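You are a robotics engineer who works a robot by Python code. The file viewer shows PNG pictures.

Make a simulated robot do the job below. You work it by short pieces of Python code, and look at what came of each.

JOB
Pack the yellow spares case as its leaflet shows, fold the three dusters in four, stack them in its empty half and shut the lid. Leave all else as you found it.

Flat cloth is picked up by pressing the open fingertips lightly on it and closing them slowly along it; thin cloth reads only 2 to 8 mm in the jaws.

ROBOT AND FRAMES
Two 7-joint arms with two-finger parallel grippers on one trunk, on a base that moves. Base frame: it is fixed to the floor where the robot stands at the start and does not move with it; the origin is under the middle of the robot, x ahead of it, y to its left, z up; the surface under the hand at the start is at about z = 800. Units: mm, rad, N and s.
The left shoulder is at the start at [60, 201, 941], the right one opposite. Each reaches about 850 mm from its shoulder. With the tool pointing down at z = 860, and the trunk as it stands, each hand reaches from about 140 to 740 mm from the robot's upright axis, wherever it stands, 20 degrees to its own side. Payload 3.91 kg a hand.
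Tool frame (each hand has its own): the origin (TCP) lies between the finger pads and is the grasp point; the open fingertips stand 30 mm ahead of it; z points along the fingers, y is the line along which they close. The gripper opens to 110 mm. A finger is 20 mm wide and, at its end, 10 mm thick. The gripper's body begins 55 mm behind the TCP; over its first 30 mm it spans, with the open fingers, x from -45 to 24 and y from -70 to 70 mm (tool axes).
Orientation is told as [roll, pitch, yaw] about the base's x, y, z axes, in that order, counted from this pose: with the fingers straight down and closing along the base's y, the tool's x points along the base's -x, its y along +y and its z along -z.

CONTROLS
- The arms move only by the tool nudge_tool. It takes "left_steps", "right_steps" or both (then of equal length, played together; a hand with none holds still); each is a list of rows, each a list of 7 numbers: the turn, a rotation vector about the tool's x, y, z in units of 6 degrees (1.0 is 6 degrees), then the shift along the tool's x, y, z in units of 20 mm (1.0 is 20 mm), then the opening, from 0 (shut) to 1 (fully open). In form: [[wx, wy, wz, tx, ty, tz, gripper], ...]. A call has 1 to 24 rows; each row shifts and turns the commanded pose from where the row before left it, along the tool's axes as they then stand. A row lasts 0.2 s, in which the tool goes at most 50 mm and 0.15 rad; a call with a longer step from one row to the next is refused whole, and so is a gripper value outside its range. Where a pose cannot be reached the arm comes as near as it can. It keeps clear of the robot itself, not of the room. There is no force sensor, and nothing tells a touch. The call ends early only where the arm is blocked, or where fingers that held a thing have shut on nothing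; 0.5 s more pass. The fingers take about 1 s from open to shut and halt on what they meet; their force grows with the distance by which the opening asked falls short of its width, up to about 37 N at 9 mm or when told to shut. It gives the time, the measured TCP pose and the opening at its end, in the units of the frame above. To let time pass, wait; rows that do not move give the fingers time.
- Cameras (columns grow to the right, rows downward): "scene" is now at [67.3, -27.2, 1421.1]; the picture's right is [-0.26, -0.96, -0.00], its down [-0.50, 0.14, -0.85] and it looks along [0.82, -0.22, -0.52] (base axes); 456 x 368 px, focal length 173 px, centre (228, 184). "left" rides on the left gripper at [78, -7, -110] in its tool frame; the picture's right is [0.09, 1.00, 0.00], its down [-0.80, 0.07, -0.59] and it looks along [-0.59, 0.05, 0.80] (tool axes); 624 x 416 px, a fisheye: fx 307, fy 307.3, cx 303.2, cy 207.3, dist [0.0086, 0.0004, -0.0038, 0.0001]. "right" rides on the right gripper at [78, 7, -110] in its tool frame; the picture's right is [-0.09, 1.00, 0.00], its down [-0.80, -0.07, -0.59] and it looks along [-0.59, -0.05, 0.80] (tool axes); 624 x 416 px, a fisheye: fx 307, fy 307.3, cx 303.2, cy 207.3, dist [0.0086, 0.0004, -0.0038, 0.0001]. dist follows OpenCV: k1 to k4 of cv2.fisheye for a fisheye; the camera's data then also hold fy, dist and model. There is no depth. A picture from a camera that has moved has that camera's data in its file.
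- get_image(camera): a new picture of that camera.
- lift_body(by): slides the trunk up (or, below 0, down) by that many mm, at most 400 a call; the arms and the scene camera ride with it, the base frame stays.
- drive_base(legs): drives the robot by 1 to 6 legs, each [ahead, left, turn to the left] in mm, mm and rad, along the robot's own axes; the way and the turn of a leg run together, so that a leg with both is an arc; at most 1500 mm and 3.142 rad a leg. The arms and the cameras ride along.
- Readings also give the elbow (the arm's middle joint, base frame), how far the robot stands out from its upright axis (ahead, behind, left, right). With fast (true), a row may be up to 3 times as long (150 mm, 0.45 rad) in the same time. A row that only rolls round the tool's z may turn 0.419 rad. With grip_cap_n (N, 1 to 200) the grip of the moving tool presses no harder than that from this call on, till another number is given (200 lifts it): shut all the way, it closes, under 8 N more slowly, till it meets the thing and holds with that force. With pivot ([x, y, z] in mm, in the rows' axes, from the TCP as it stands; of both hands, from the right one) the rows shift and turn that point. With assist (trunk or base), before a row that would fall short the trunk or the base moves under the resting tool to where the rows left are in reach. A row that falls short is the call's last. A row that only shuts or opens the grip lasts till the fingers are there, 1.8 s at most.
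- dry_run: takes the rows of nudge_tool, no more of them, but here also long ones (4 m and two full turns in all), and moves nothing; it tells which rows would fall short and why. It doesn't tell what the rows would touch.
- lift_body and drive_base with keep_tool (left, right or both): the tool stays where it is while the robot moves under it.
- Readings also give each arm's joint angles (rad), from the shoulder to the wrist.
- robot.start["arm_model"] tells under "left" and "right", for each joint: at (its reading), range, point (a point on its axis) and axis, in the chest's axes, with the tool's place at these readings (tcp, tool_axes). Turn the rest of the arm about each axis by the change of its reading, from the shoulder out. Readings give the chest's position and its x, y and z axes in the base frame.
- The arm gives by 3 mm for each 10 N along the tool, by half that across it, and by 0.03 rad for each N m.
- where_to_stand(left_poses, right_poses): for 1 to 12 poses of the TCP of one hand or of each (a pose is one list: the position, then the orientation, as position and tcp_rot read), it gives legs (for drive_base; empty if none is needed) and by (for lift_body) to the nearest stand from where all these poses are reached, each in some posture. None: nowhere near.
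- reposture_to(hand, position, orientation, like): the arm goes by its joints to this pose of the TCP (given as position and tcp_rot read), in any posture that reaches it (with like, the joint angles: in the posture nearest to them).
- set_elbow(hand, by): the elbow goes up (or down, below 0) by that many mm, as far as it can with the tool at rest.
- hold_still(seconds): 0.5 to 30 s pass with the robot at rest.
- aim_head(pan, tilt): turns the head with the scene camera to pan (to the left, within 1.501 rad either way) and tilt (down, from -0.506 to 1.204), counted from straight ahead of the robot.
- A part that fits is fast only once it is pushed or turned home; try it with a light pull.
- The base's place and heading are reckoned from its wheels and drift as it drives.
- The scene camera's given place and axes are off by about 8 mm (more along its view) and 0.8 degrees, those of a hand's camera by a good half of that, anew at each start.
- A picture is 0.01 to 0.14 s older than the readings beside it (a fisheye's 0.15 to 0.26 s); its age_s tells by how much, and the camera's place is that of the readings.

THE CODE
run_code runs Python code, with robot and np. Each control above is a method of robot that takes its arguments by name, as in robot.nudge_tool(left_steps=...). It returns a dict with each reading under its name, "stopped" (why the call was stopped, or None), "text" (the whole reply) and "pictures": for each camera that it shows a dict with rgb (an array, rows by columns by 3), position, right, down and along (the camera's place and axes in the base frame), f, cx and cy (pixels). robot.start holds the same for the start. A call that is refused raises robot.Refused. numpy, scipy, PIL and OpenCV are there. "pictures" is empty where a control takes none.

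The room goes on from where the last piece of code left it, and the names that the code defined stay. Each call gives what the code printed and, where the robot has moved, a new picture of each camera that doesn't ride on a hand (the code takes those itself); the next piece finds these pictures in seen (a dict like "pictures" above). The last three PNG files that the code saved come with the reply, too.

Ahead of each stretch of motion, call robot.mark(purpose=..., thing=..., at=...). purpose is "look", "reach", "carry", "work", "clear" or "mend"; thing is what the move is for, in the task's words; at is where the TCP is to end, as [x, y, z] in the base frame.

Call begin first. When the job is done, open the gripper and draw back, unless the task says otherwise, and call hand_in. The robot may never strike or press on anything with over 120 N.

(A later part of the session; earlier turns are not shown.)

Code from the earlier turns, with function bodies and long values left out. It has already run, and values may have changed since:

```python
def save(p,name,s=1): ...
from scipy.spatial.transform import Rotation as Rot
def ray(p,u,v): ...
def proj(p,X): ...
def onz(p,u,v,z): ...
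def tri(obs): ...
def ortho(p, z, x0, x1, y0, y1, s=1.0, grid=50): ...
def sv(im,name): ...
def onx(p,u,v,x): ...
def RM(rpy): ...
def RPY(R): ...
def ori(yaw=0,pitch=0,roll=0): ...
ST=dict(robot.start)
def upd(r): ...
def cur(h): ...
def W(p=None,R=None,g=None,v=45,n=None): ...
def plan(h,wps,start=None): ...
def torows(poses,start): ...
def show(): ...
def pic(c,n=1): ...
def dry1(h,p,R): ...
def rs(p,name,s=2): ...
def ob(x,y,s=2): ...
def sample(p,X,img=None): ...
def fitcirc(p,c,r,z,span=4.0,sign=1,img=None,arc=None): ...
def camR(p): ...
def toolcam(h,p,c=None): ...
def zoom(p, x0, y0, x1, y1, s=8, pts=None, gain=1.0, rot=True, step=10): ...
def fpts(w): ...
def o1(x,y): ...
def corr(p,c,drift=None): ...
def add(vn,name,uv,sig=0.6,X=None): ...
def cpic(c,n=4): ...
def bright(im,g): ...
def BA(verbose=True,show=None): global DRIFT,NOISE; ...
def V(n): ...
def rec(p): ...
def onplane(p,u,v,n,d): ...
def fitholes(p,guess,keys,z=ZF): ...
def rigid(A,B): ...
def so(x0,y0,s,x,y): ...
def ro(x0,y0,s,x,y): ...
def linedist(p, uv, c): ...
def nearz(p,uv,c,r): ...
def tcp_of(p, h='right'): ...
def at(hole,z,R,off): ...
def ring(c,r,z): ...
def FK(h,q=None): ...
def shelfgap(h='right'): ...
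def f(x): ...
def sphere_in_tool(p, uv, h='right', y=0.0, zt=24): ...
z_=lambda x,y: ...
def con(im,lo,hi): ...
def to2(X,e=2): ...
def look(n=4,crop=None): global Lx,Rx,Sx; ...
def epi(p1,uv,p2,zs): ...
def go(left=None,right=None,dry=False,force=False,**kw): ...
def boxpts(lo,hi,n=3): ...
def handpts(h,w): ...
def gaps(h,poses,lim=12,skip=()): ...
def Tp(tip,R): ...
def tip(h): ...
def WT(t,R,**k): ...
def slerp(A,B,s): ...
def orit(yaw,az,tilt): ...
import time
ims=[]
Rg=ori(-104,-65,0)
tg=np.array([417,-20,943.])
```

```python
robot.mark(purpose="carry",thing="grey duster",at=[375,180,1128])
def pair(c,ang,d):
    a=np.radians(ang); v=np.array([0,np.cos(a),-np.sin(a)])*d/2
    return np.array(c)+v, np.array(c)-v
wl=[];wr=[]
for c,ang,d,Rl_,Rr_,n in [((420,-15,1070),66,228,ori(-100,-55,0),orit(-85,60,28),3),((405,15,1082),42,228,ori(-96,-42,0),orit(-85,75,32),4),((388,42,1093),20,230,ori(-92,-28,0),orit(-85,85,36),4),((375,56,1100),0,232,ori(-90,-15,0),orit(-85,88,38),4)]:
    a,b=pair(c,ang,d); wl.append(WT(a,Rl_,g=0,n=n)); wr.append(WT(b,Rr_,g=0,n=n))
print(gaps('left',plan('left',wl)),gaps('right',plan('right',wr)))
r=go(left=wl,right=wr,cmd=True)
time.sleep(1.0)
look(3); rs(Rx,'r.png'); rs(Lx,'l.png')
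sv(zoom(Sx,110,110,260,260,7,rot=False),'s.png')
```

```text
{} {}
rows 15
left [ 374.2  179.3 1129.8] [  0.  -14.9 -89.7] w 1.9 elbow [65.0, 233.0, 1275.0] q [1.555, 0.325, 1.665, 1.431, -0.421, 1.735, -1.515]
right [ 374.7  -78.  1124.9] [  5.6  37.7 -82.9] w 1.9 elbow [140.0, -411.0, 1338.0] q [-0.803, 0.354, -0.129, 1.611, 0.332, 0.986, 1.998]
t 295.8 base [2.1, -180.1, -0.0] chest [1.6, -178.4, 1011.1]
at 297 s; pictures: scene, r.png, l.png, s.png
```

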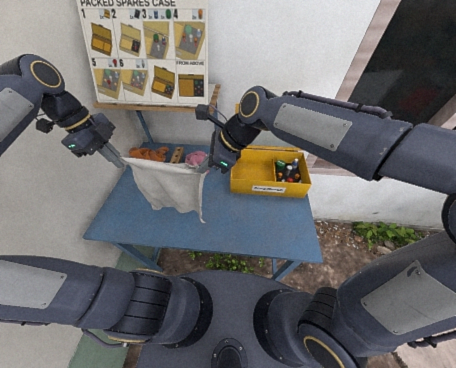

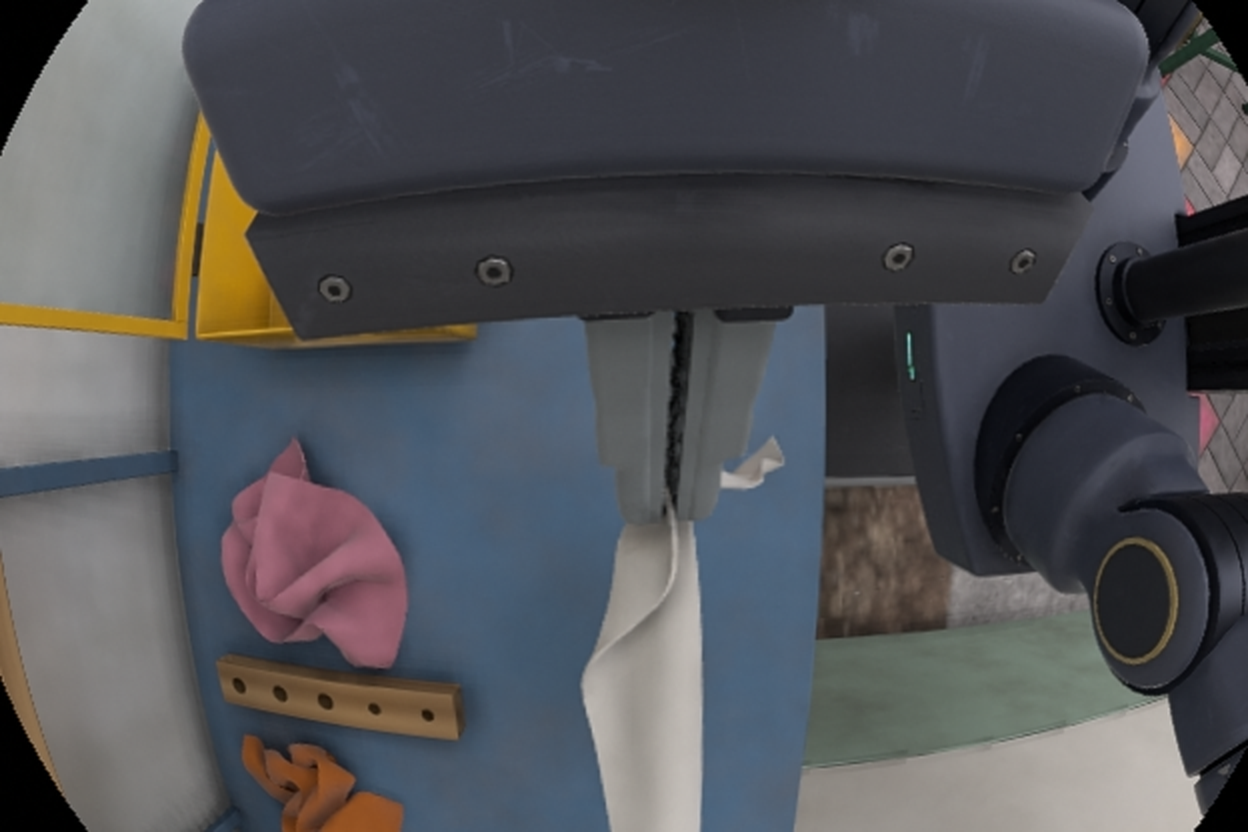

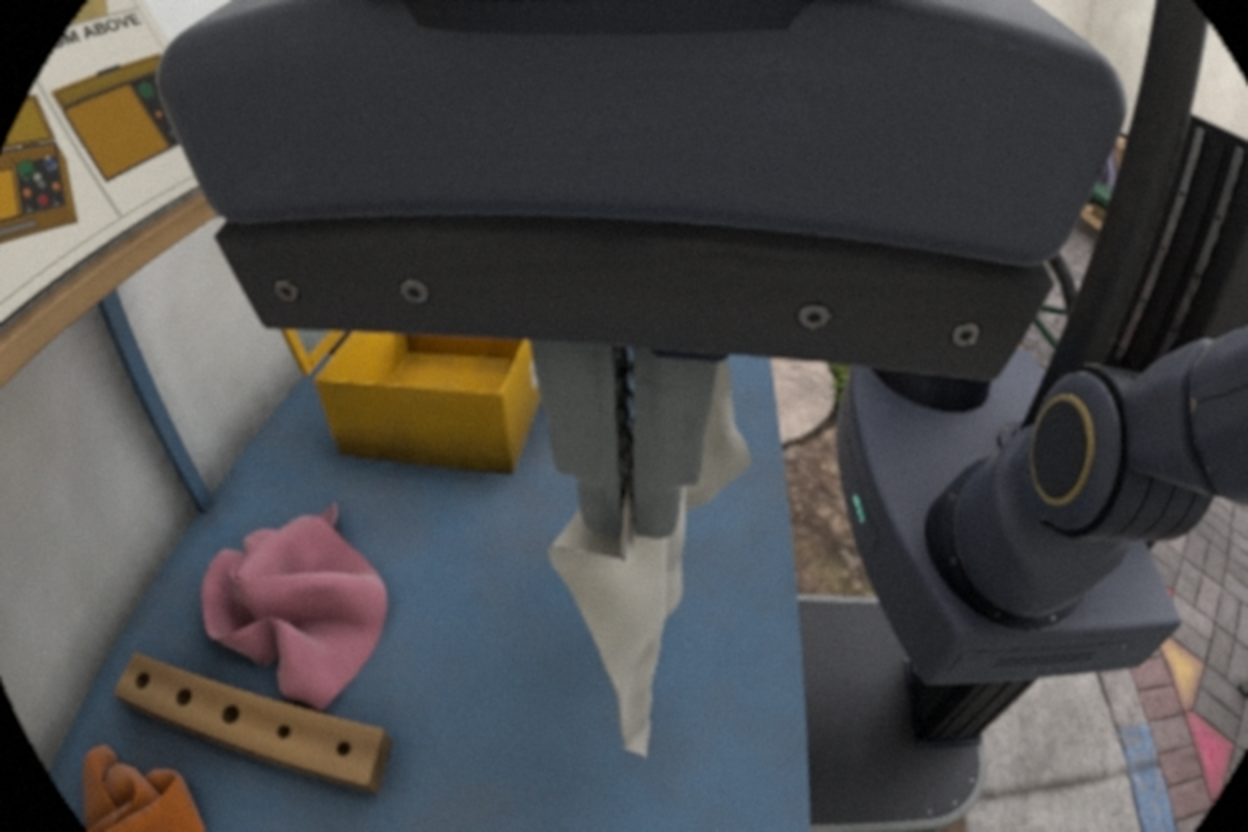

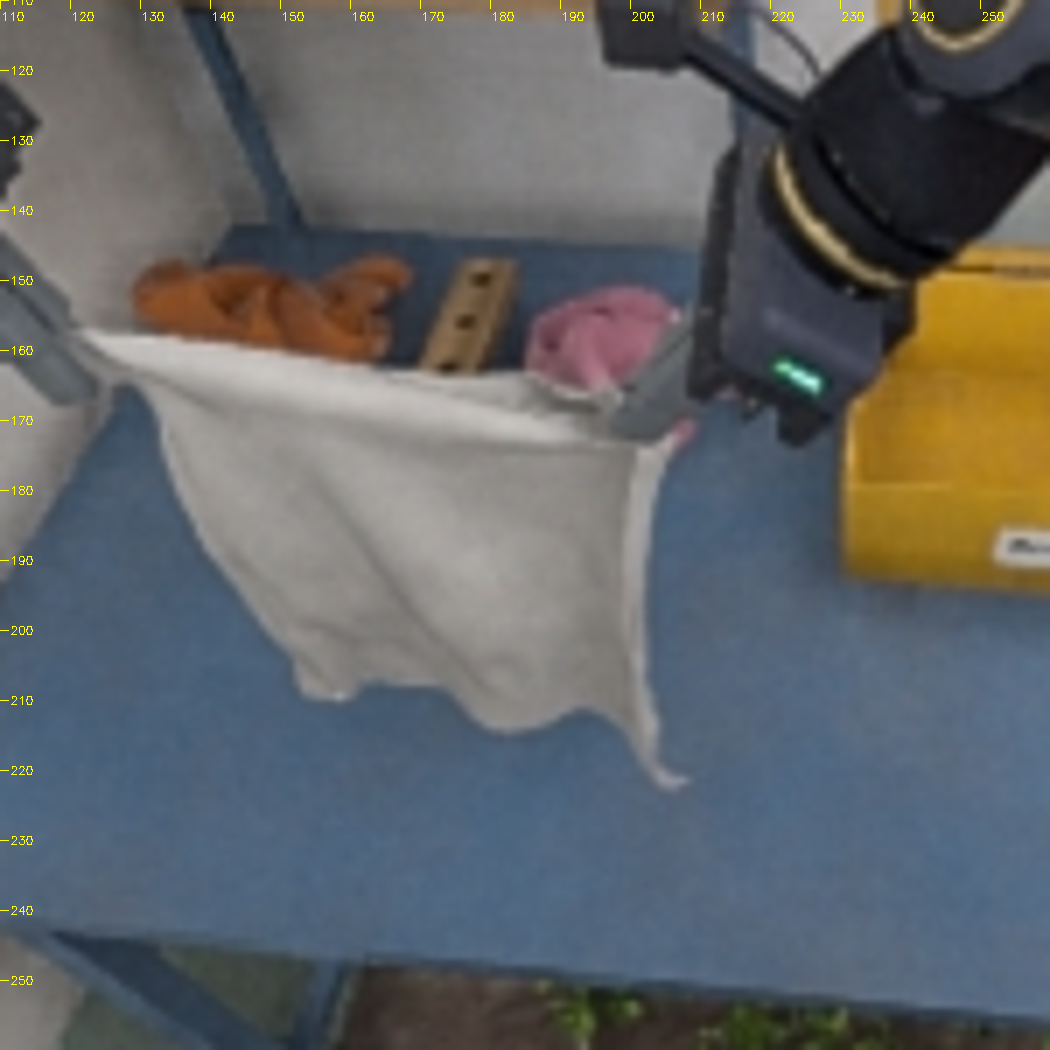

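```python
def Ry(th): return Rot.from_rotvec([0,-np.radians(th),0]).as_matrix()
print(np.round(Ry(20)@ori(-90,0,0)-ori(-90,0,20),3).max())
robot.mark(purpose="work",thing="grey duster",at=[525,175,900])
yl,yr=175,-61
path=[((290,1085),-10,40,0,3),((232,1050),-5,42,0,3),((225,1000),0,44,0,2),((290,965),5,44,0,3),((400,905),8,42,8,4),((480,882),8,38,16,3),((532,880),8,34,22,3)]
wl=[WT([x,yl,z],Ry(th*0.6)@ori(-90,pl_,0),g=0,n=n) for (x,z),pl_,pr_,th,n in path]
wr=[WT([x,yr,z],Ry(th)@ori(-90,pr_,0),g=0,n=n) for (x,z),pl_,pr_,th,n in path]
print(gaps('left',plan('left',wl),lim=25),gaps('right',plan('right',wr),lim=25))
print(go(left=wl,right=wr,cmd=True,dry=True))
```

```text
0.0
{} {('body', 'caseF'): (23.2, 20), ('body', 'caseL'): (24.2, 20)}
rows 21 every row is in reach
{'stopped': None, 'text': 'every row is in reach', 'every row is in reach': '', 'pictures': {}}
at 297 s; pictures: scene
```

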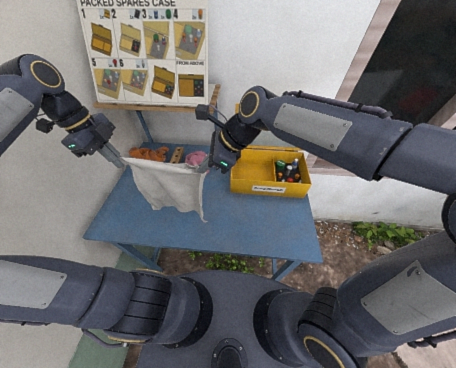

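```python
r=go(left=wl,right=wr,cmd=True)
look(3); rs(Rx,'r.png'); rs(Lx,'l.png')
sv(zoom(Sx,110,130,260,260,7,rot=False),'s.png')
```

```text
rows 21
left [525.3 171.7 910. ] [ 13.5   7.8 -88. ] w 1.9 elbow [206.0, 287.0, 1163.0] q [0.951, 0.806, 1.19, 1.646, -1.36, 1.267, -1.0]
right [522.8 -78.1 904.4] [ 26.1  31.  -75.8] w 1.9 elbow [271.0, -335.0, 1270.0] q [-0.562, 0.834, -0.141, 1.644, 0.656, 0.316, 1.281]
t 302.5 base [2.1, -180.1, -0.0] chest [2.4, -178.3, 1010.9]
at 303 s; pictures: scene, r.png, l.png, s.png
```

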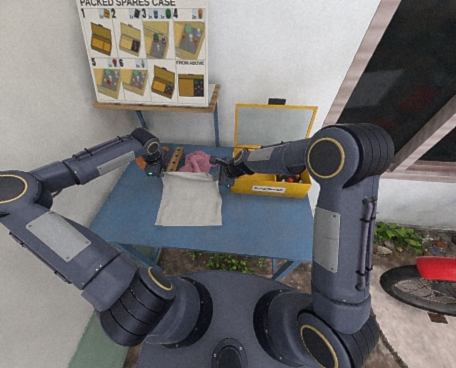

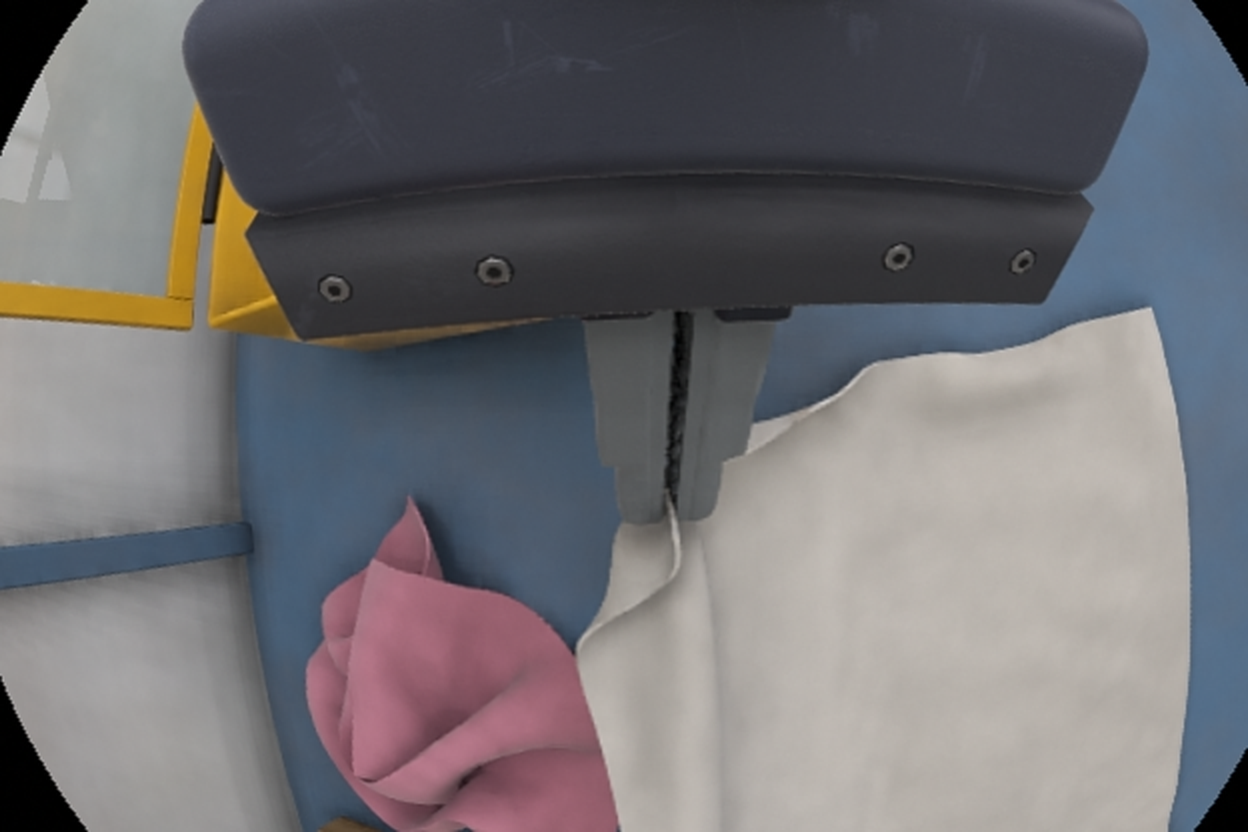

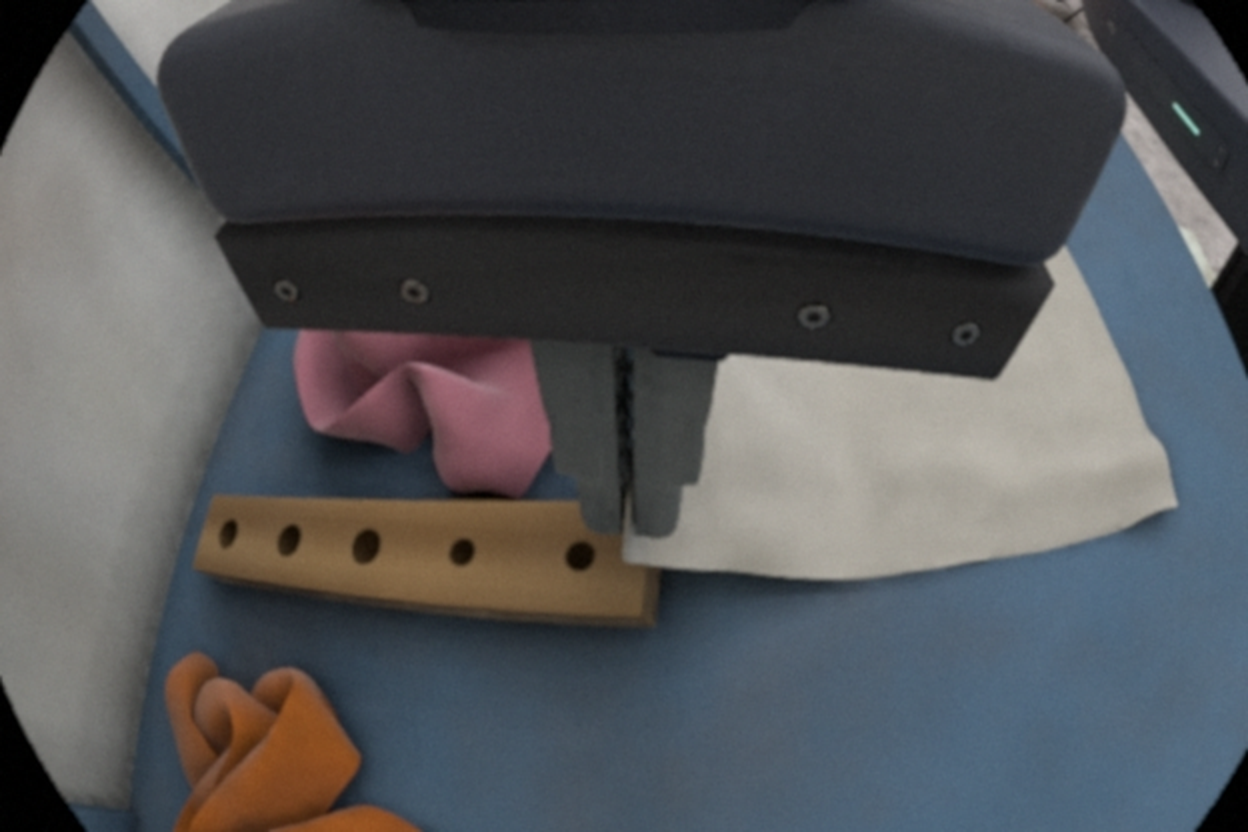

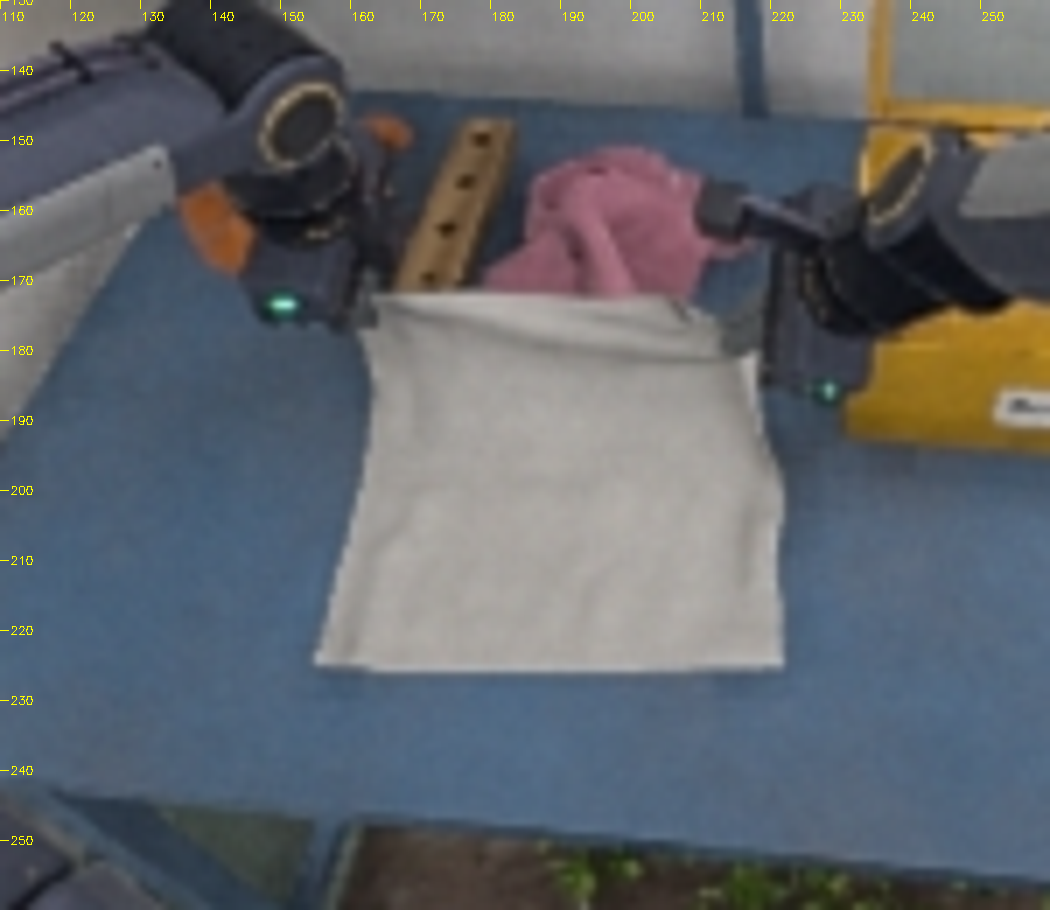

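```python
print(np.round(onz(Sx,154.7,224.7,801),1),np.round(onz(Sx,222,225.2,801),1))
print(np.round(onz(Lx,*ob(1178,506),801),1),np.round(onz(Rx,*ob(1152,308),801),1))
sv(ortho(Sx,801,250,600,-150,250,2.5),'o.png')
print(np.round(tip('left'),1),np.round(tip('right'),1))
print('C tip', [np.round(onz(Rx,*ob(678,565),z)) for z in (880,890,900)], 'hem',[np.round(onz(Rx,*ob(577,650),z)) for z in (860,880,900)])
```

```text
[329.1 161.2 801. ] [ 351.9 -113.3  801. ]
[320.8 156.7 801. ] [ 353.8 -108.7  801. ]
[532.2 175.9 881.1] [532.2 -61.4 881.3]
C tip [array([531., -40., 880.]), array([528., -42., 890.]), array([525., -44., 900.])] hem [array([573.,  -6., 860.]), array([563., -14., 880.]), array([553., -21., 900.])]
at 303 s; pictures: o.png
```

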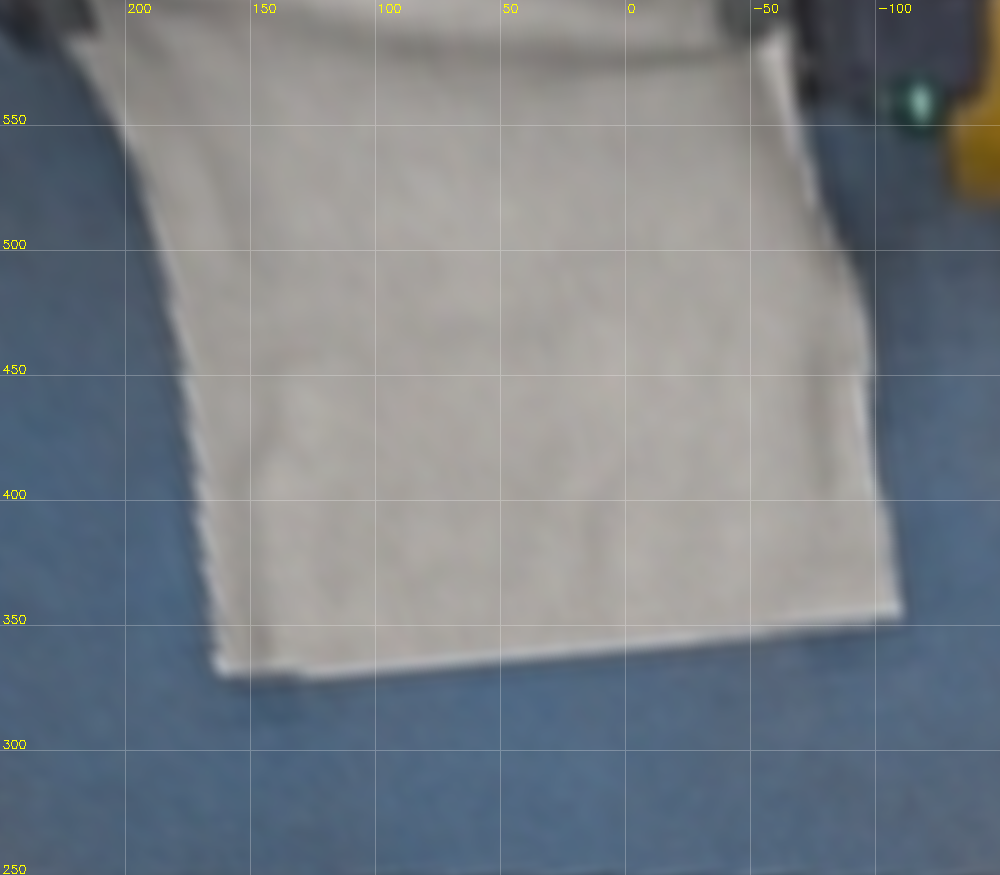

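```python
def Rz(a): return Rot.from_euler('z',a,degrees=True).as_matrix()
robot.mark(purpose="work",thing="grey duster",at=[335,142,860])
L_=[((515,168,899),15,6,0,2),((462,158,912),20,5,2,2),((404,149,897),26,4,4,3),((364,143,860),30,2,4,3),((346,140,834),32,0,4,2)]
R_=[((525,-68,892),24,34,0,2),((490,-77,900),25,34,2,2),((440,-85,886),27,35,4,3),((402,-91,854),28,36,6,3),((386,-93,834),28,36,6,2)]
wl=[WT(p,Rz(a)@Ry(th)@ori(-90,pi,0),g=0,n=n) for p,th,pi,a,n in L_]
wr=[WT(p,Rz(a)@Ry(th)@ori(-90,pi,0),g=0,n=n) for p,th,pi,a,n in R_]
print(gaps('left',plan('left',wl),lim=20),gaps('right',plan('right',wr),lim=20))
r=go(left=wl,right=wr,cmd=True)
look(3); rs(Rx,'r.png'); rs(Lx,'l.png')
sv(zoom(Sx,130,160,250,250,8,rot=False),'s.png')
```

```text
{} {}
rows 12
left [330.3 138.8 860. ] [ 31.9   0.  -85.6] w 1.9 elbow [16.0, 301.0, 1196.0] q [1.805, 0.651, 1.525, 2.541, -1.93, 0.707, -0.389]
right [ 376.9 -111.8  856.2] [ 33.6  31.3 -65.2] w 1.9 elbow [307.0, -457.0, 1228.0] q [-0.019, 0.829, 0.534, 2.227, 0.492, -0.321, 1.045]
t 305.4 base [2.1, -180.1, -0.0] chest [1.5, -178.5, 1011.2]
at 305 s; pictures: scene, r.png, l.png, s.png
```

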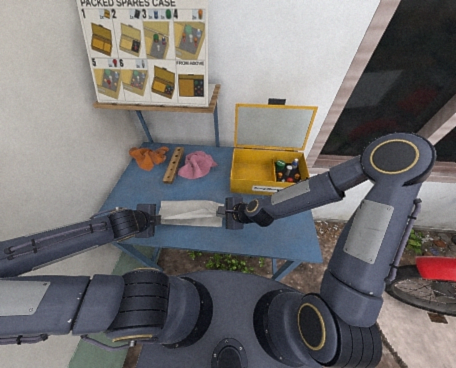

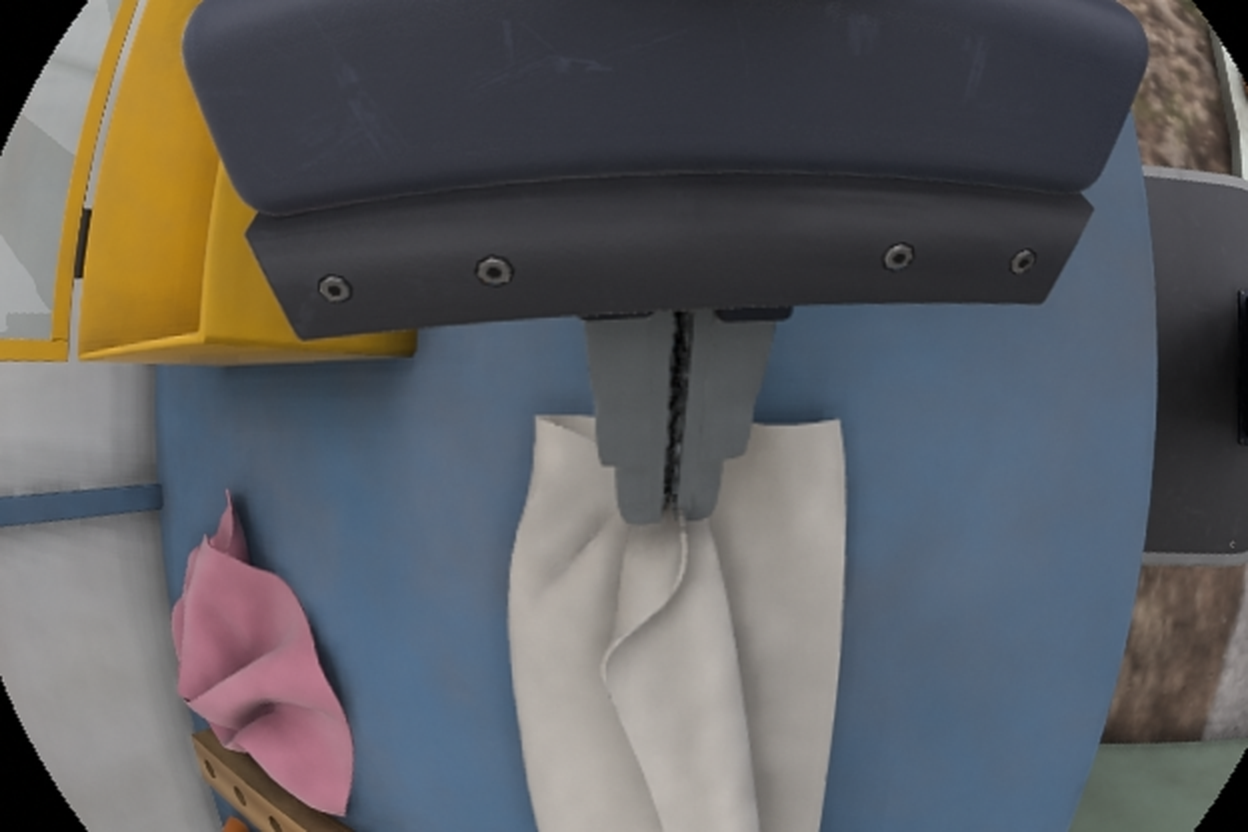

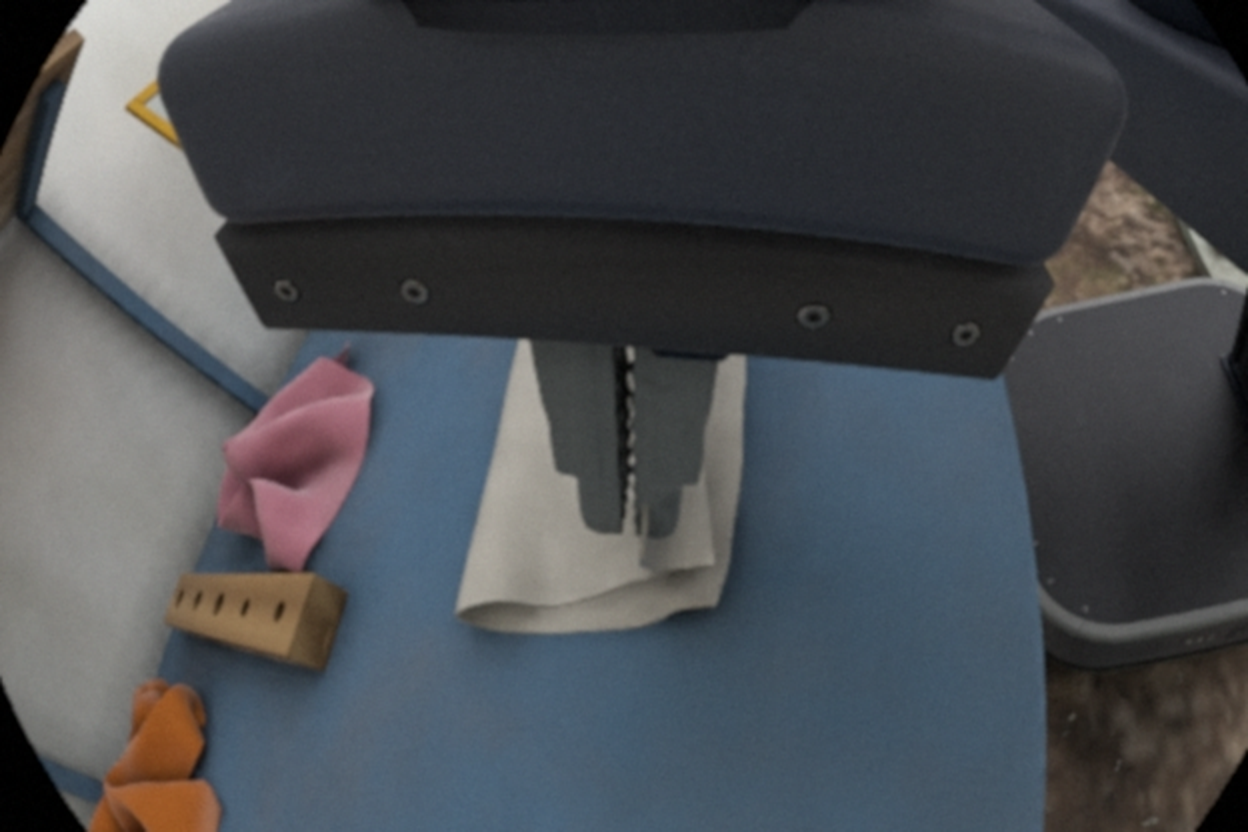

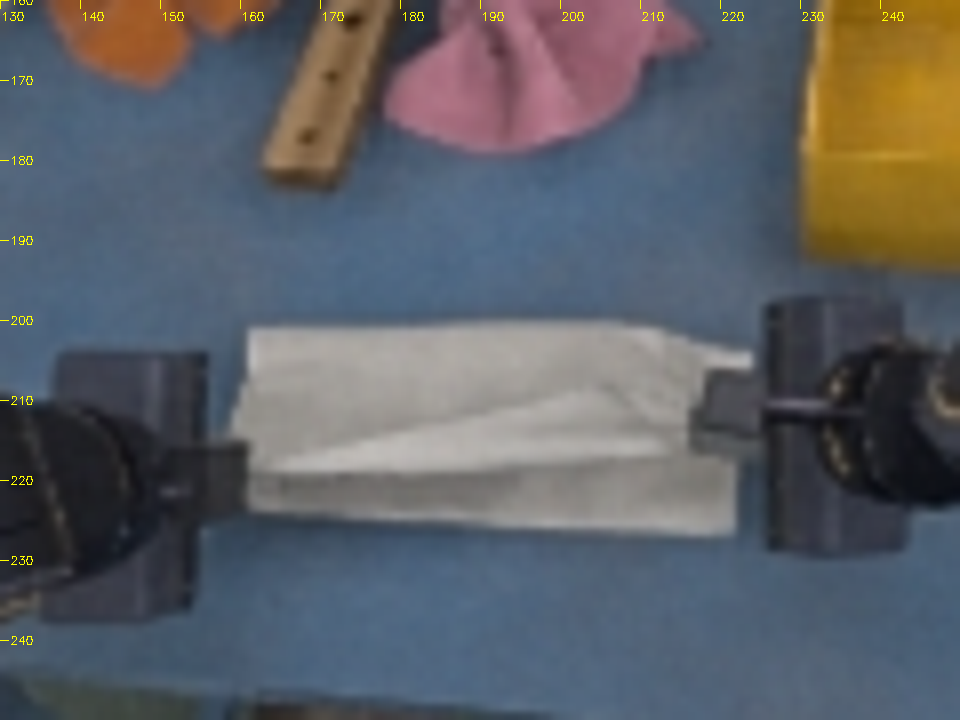

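```python
robot.mark(purpose="mend",thing="grey duster",at=[425,-50,880])
Rr3=Rz(6)@Ry(22)@ori(-90,34,0); Rl3=Rz(4)@Ry(32)@ori(-90,0,0)
wr=[WT([402,-92,820],Rr3,g=0,n=2),WT([402,-92,820],Rr3,g=16/110,n=1),WT([402,-92,820],Rr3,g=16/110,n=2),WT([397,-110,842],Rr3,g=20/110,n=2),WT([420,-55,860],ori(-86,0,0),g=36/110,n=5)]
wl=[WT([346,140,816],Rl3,g=0,n=2),WT([346,140,816],Rl3,g=0,n=10)]
print(gaps('left',plan('left',wl),lim=10),gaps('right',plan('right',wr),lim=10))
r=go(left=wl,right=wr,cmd=True)
look(3); rs(Rx,'r.png'); rs(Lx,'l.png')
sv(zoom(Sx,130,160,250,250,8,rot=False),'s.png')
```

```text
{} {}
rows 12
left [330.6 138.7 842.2] [ 32.2   0.  -85.6] w 1.9 elbow [26.0, 318.0, 1170.0] q [1.738, 0.735, 1.424, 2.548, -2.065, 0.763, -0.33]
right [421.1 -54.7 890.3] [  0.1  -0.2 -86. ] w 35.7 elbow [179.0, -178.0, 1253.0] q [-1.162, 1.087, -0.686, 1.421, 0.389, 1.042, 1.972]
t 309.4 base [2.1, -180.1, -0.0] chest [1.5, -177.7, 1011.5]
at 309 s; pictures: scene, r.png, l.png, s.png
```

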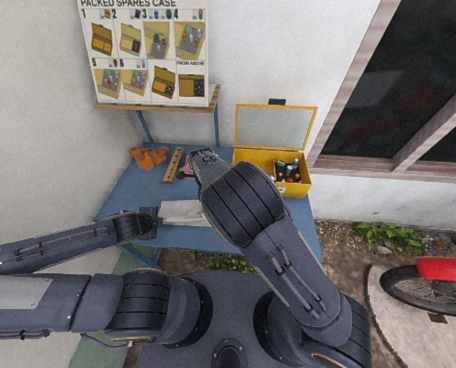

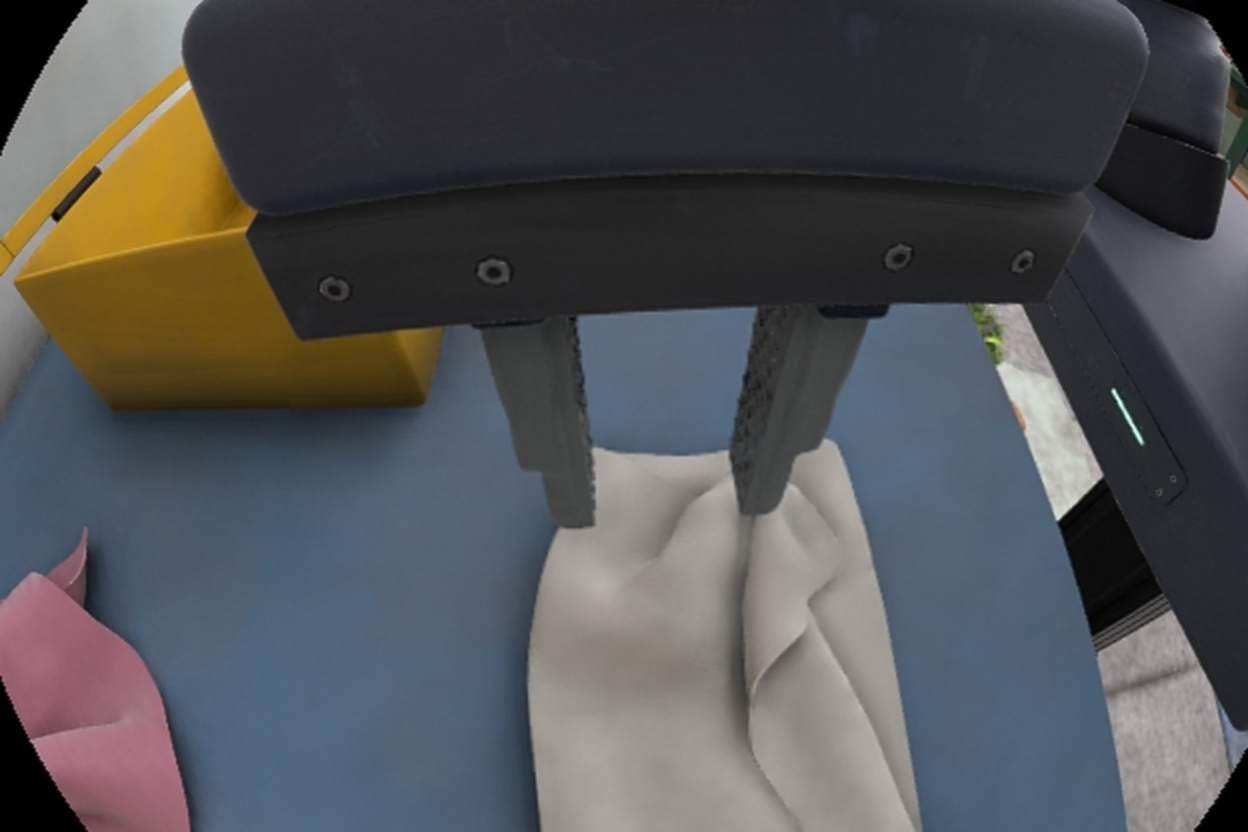

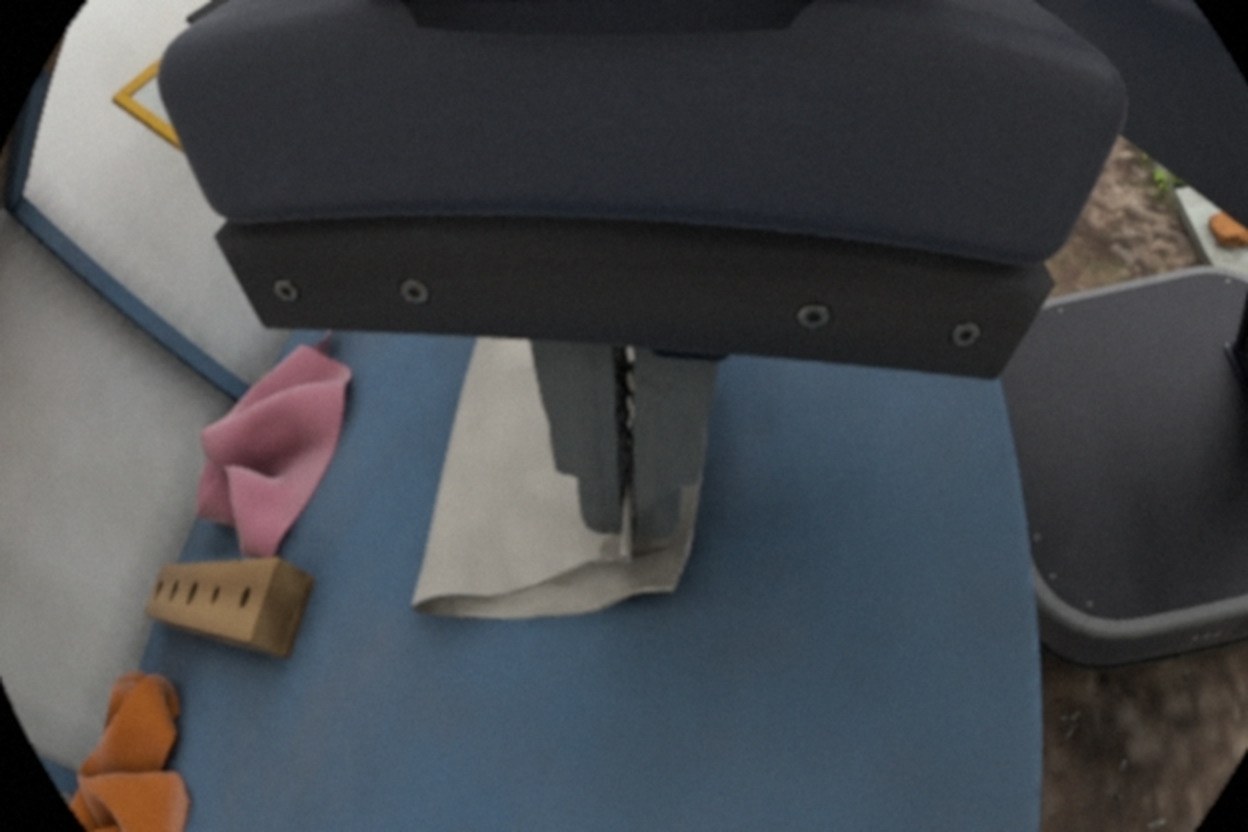

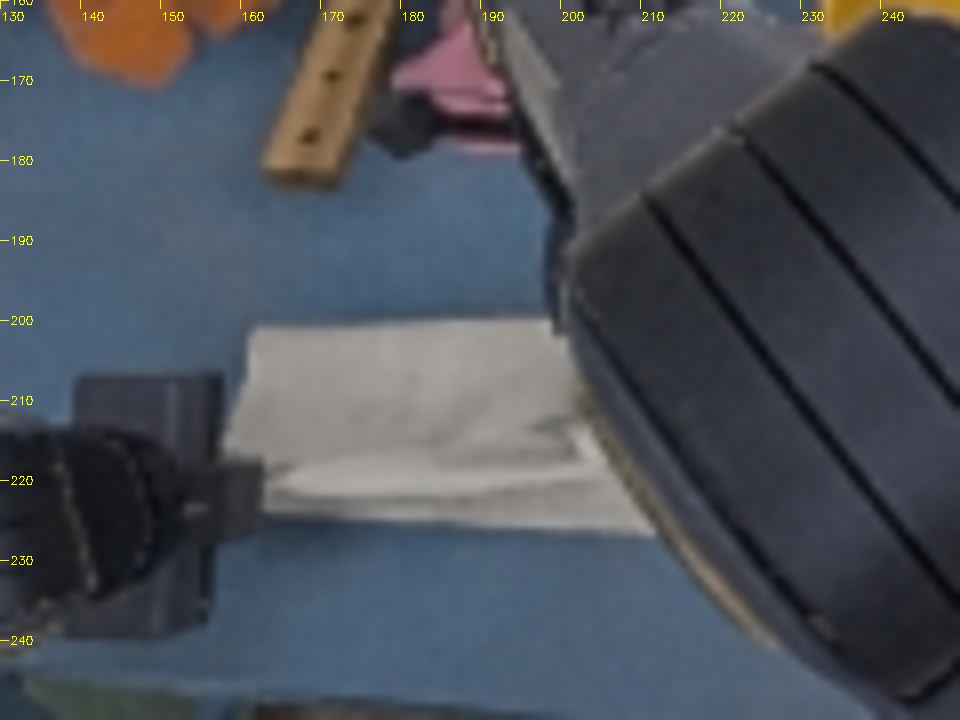

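```python
H1=Rx
look(6)
sv(con(zoom(Rx,255,205,470,416,5),110,200),'z.png')
sv(con(ortho(Rx,808,330,500,-130,40,5,grid=25),100,200),'o.png')
```

```text
at 309 s; pictures: z.png, o.png
```

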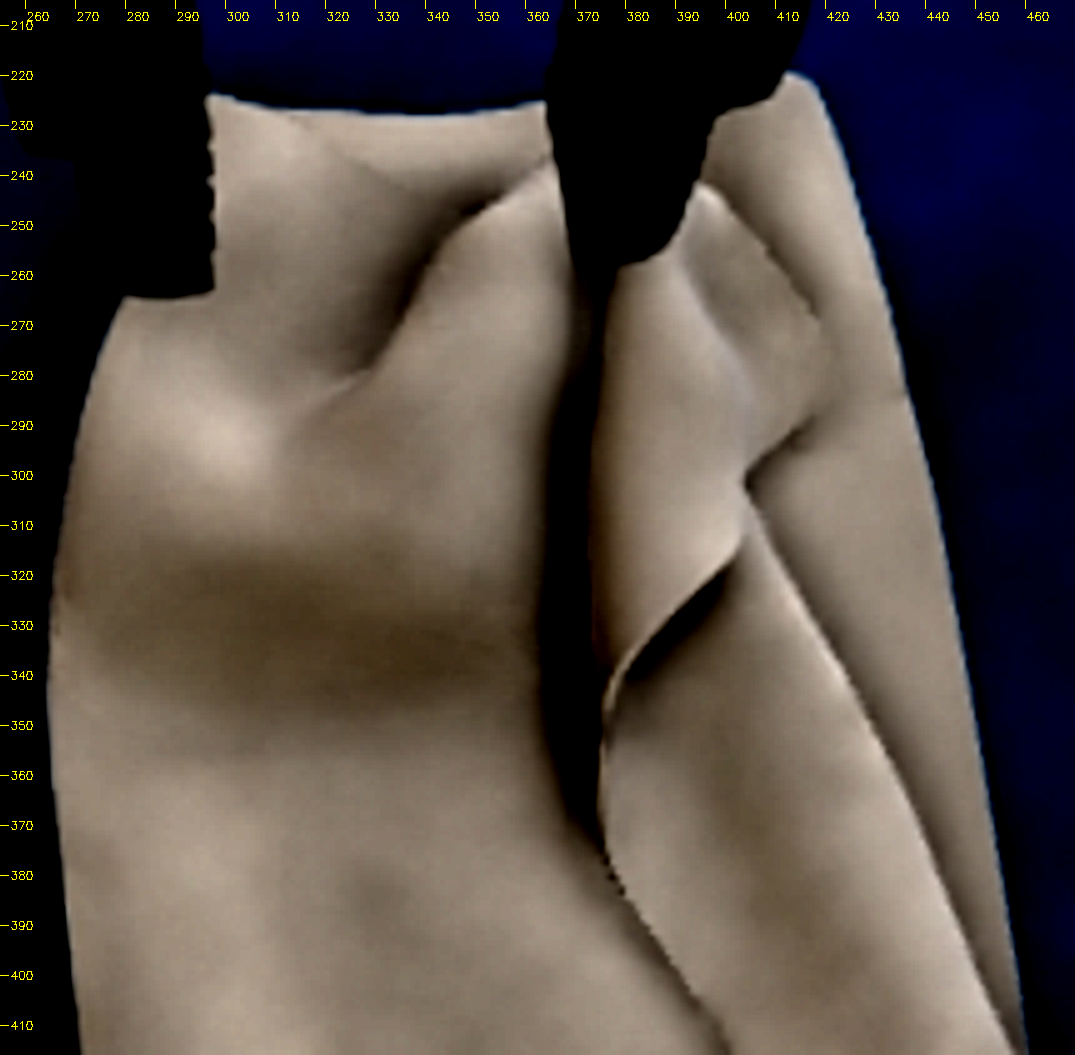

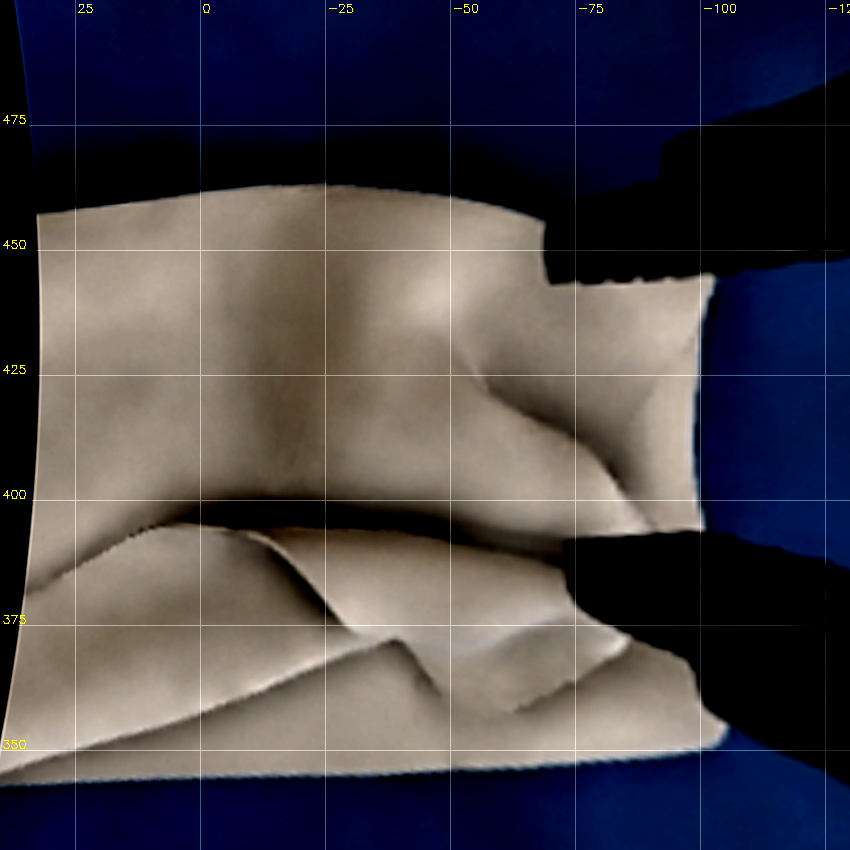

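```python
robot.mark(purpose="mend",thing="grey duster",at=[364,-58,834])
R_=ori(-88,0,0)
t0=np.array([364,-58,803.5])
r=go(right=[WT(t0+[0,0,22],R_,g=32/110,v=25),WT(t0+[0,0,5],R_,g=32/110,v=10),WT(t0,R_,g=32/110,v=5)],cmd=True)
print(np.round(tip('right'),1))
look(4)
sv(con(zoom(Rx,230,170,440,360,5),90,200),'z.png')
```

```text
rows 6
left [330.5 138.7 842.2] [ 32.2   0.  -85.6] w 1.9 elbow [26.0, 318.0, 1170.0] q [1.738, 0.737, 1.424, 2.548, -2.065, 0.764, -0.33]
right [364.6 -58.2 833.5] [ -0.1   0.2 -88.2] w 30.0 elbow [160.0, -165.0, 1251.0] q [-1.237, 1.11, -0.63, 1.642, 0.457, 0.824, 2.007]
t 311.3 base [2.1, -180.1, -0.0] chest [1.3, -177.7, 1011.5]
[364.5 -58.1 803.5]
at 311 s; pictures: scene, z.png
```

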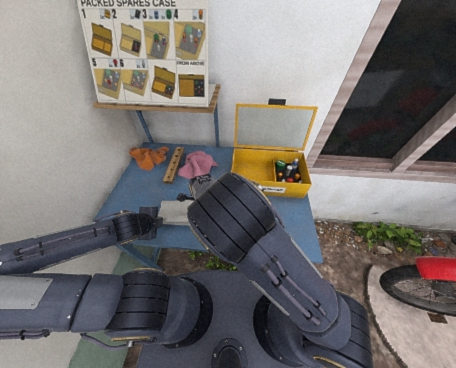

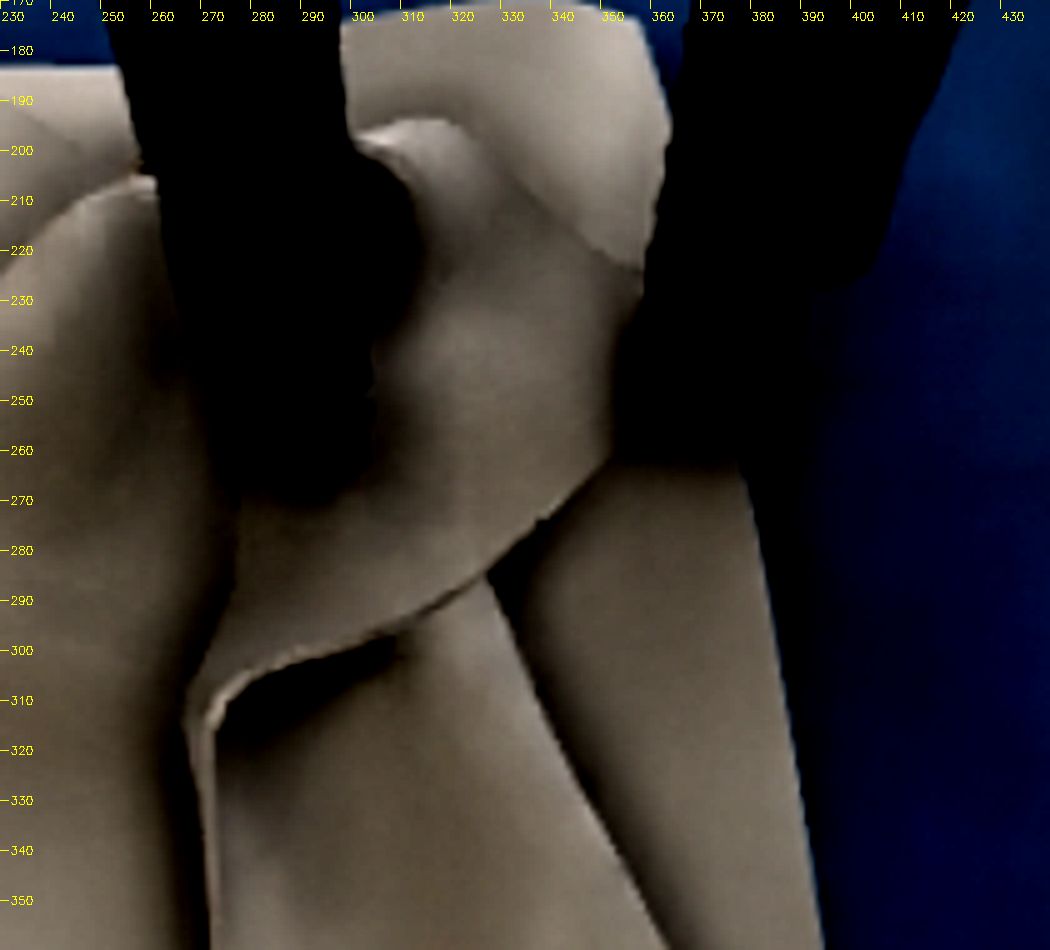

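```python
r=go(right=[WT(t0+[-1,0,0],R_,g=23/110,n=1),WT(t0+[-2,0,0],R_,g=15/110,n=1),WT(t0+[-3,0,0],R_,g=0,n=3)],cmd=True)
look(3)
sv(con(zoom(Rx,230,170,440,360,5),60,200),'z.png')
if 0.5<ST['right_width']:
    robot.mark(purpose="mend",thing="grey duster",at=[372,-85,872])
    wr=[WT([365,-64,825],ori(-86,5,5),g=0,n=2),WT([378,-80,848],ori(-82,15,12),g=0,n=2)]
    wl=[WT([350,141,830],Rl3,g=0,n=2),WT([358,144,850],Rl3,g=0,n=2)]
    r=go(left=wl,right=wr,cmd=True)
    look(3); rs(Rx,'r.png')
    sv(zoom(Sx,130,160,250,250,8,rot=False),'s.png')
```

```text
rows 5
left [330.5 138.7 842.2] [ 32.2   0.  -85.6] w 1.9 elbow [26.0, 318.0, 1170.0] q [1.738, 0.735, 1.424, 2.548, -2.065, 0.764, -0.33]
right [362.2 -58.2 834.1] [  0.1  -0.2 -88.3] w 2.3 elbow [157.0, -164.0, 1251.0] q [-1.246, 1.11, -0.634, 1.648, 0.456, 0.824, 2.016]
t 314.2 base [2.1, -180.1, -0.0] chest [1.3, -177.7, 1011.5]
rows 4
left [341.8 142.8 875.9] [ 32.2   0.  -85.6] w 1.9 elbow [17.0, 289.0, 1214.0] q [1.824, 0.586, 1.581, 2.498, -1.812, 0.66, -0.457]
right [373.8 -88.  877.1] [ 11.9  15.1 -82.1] w 2.3 elbow [165.0, -255.0, 1307.0] q [-1.126, 0.806, -0.525, 1.936, 0.522, 0.438, 1.714]
t 315.5 base [2.1, -180.1, -0.0] chest [1.3, -178.2, 1011.5]
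at 316 s; pictures: scene, z.png, r.png, s.png
```

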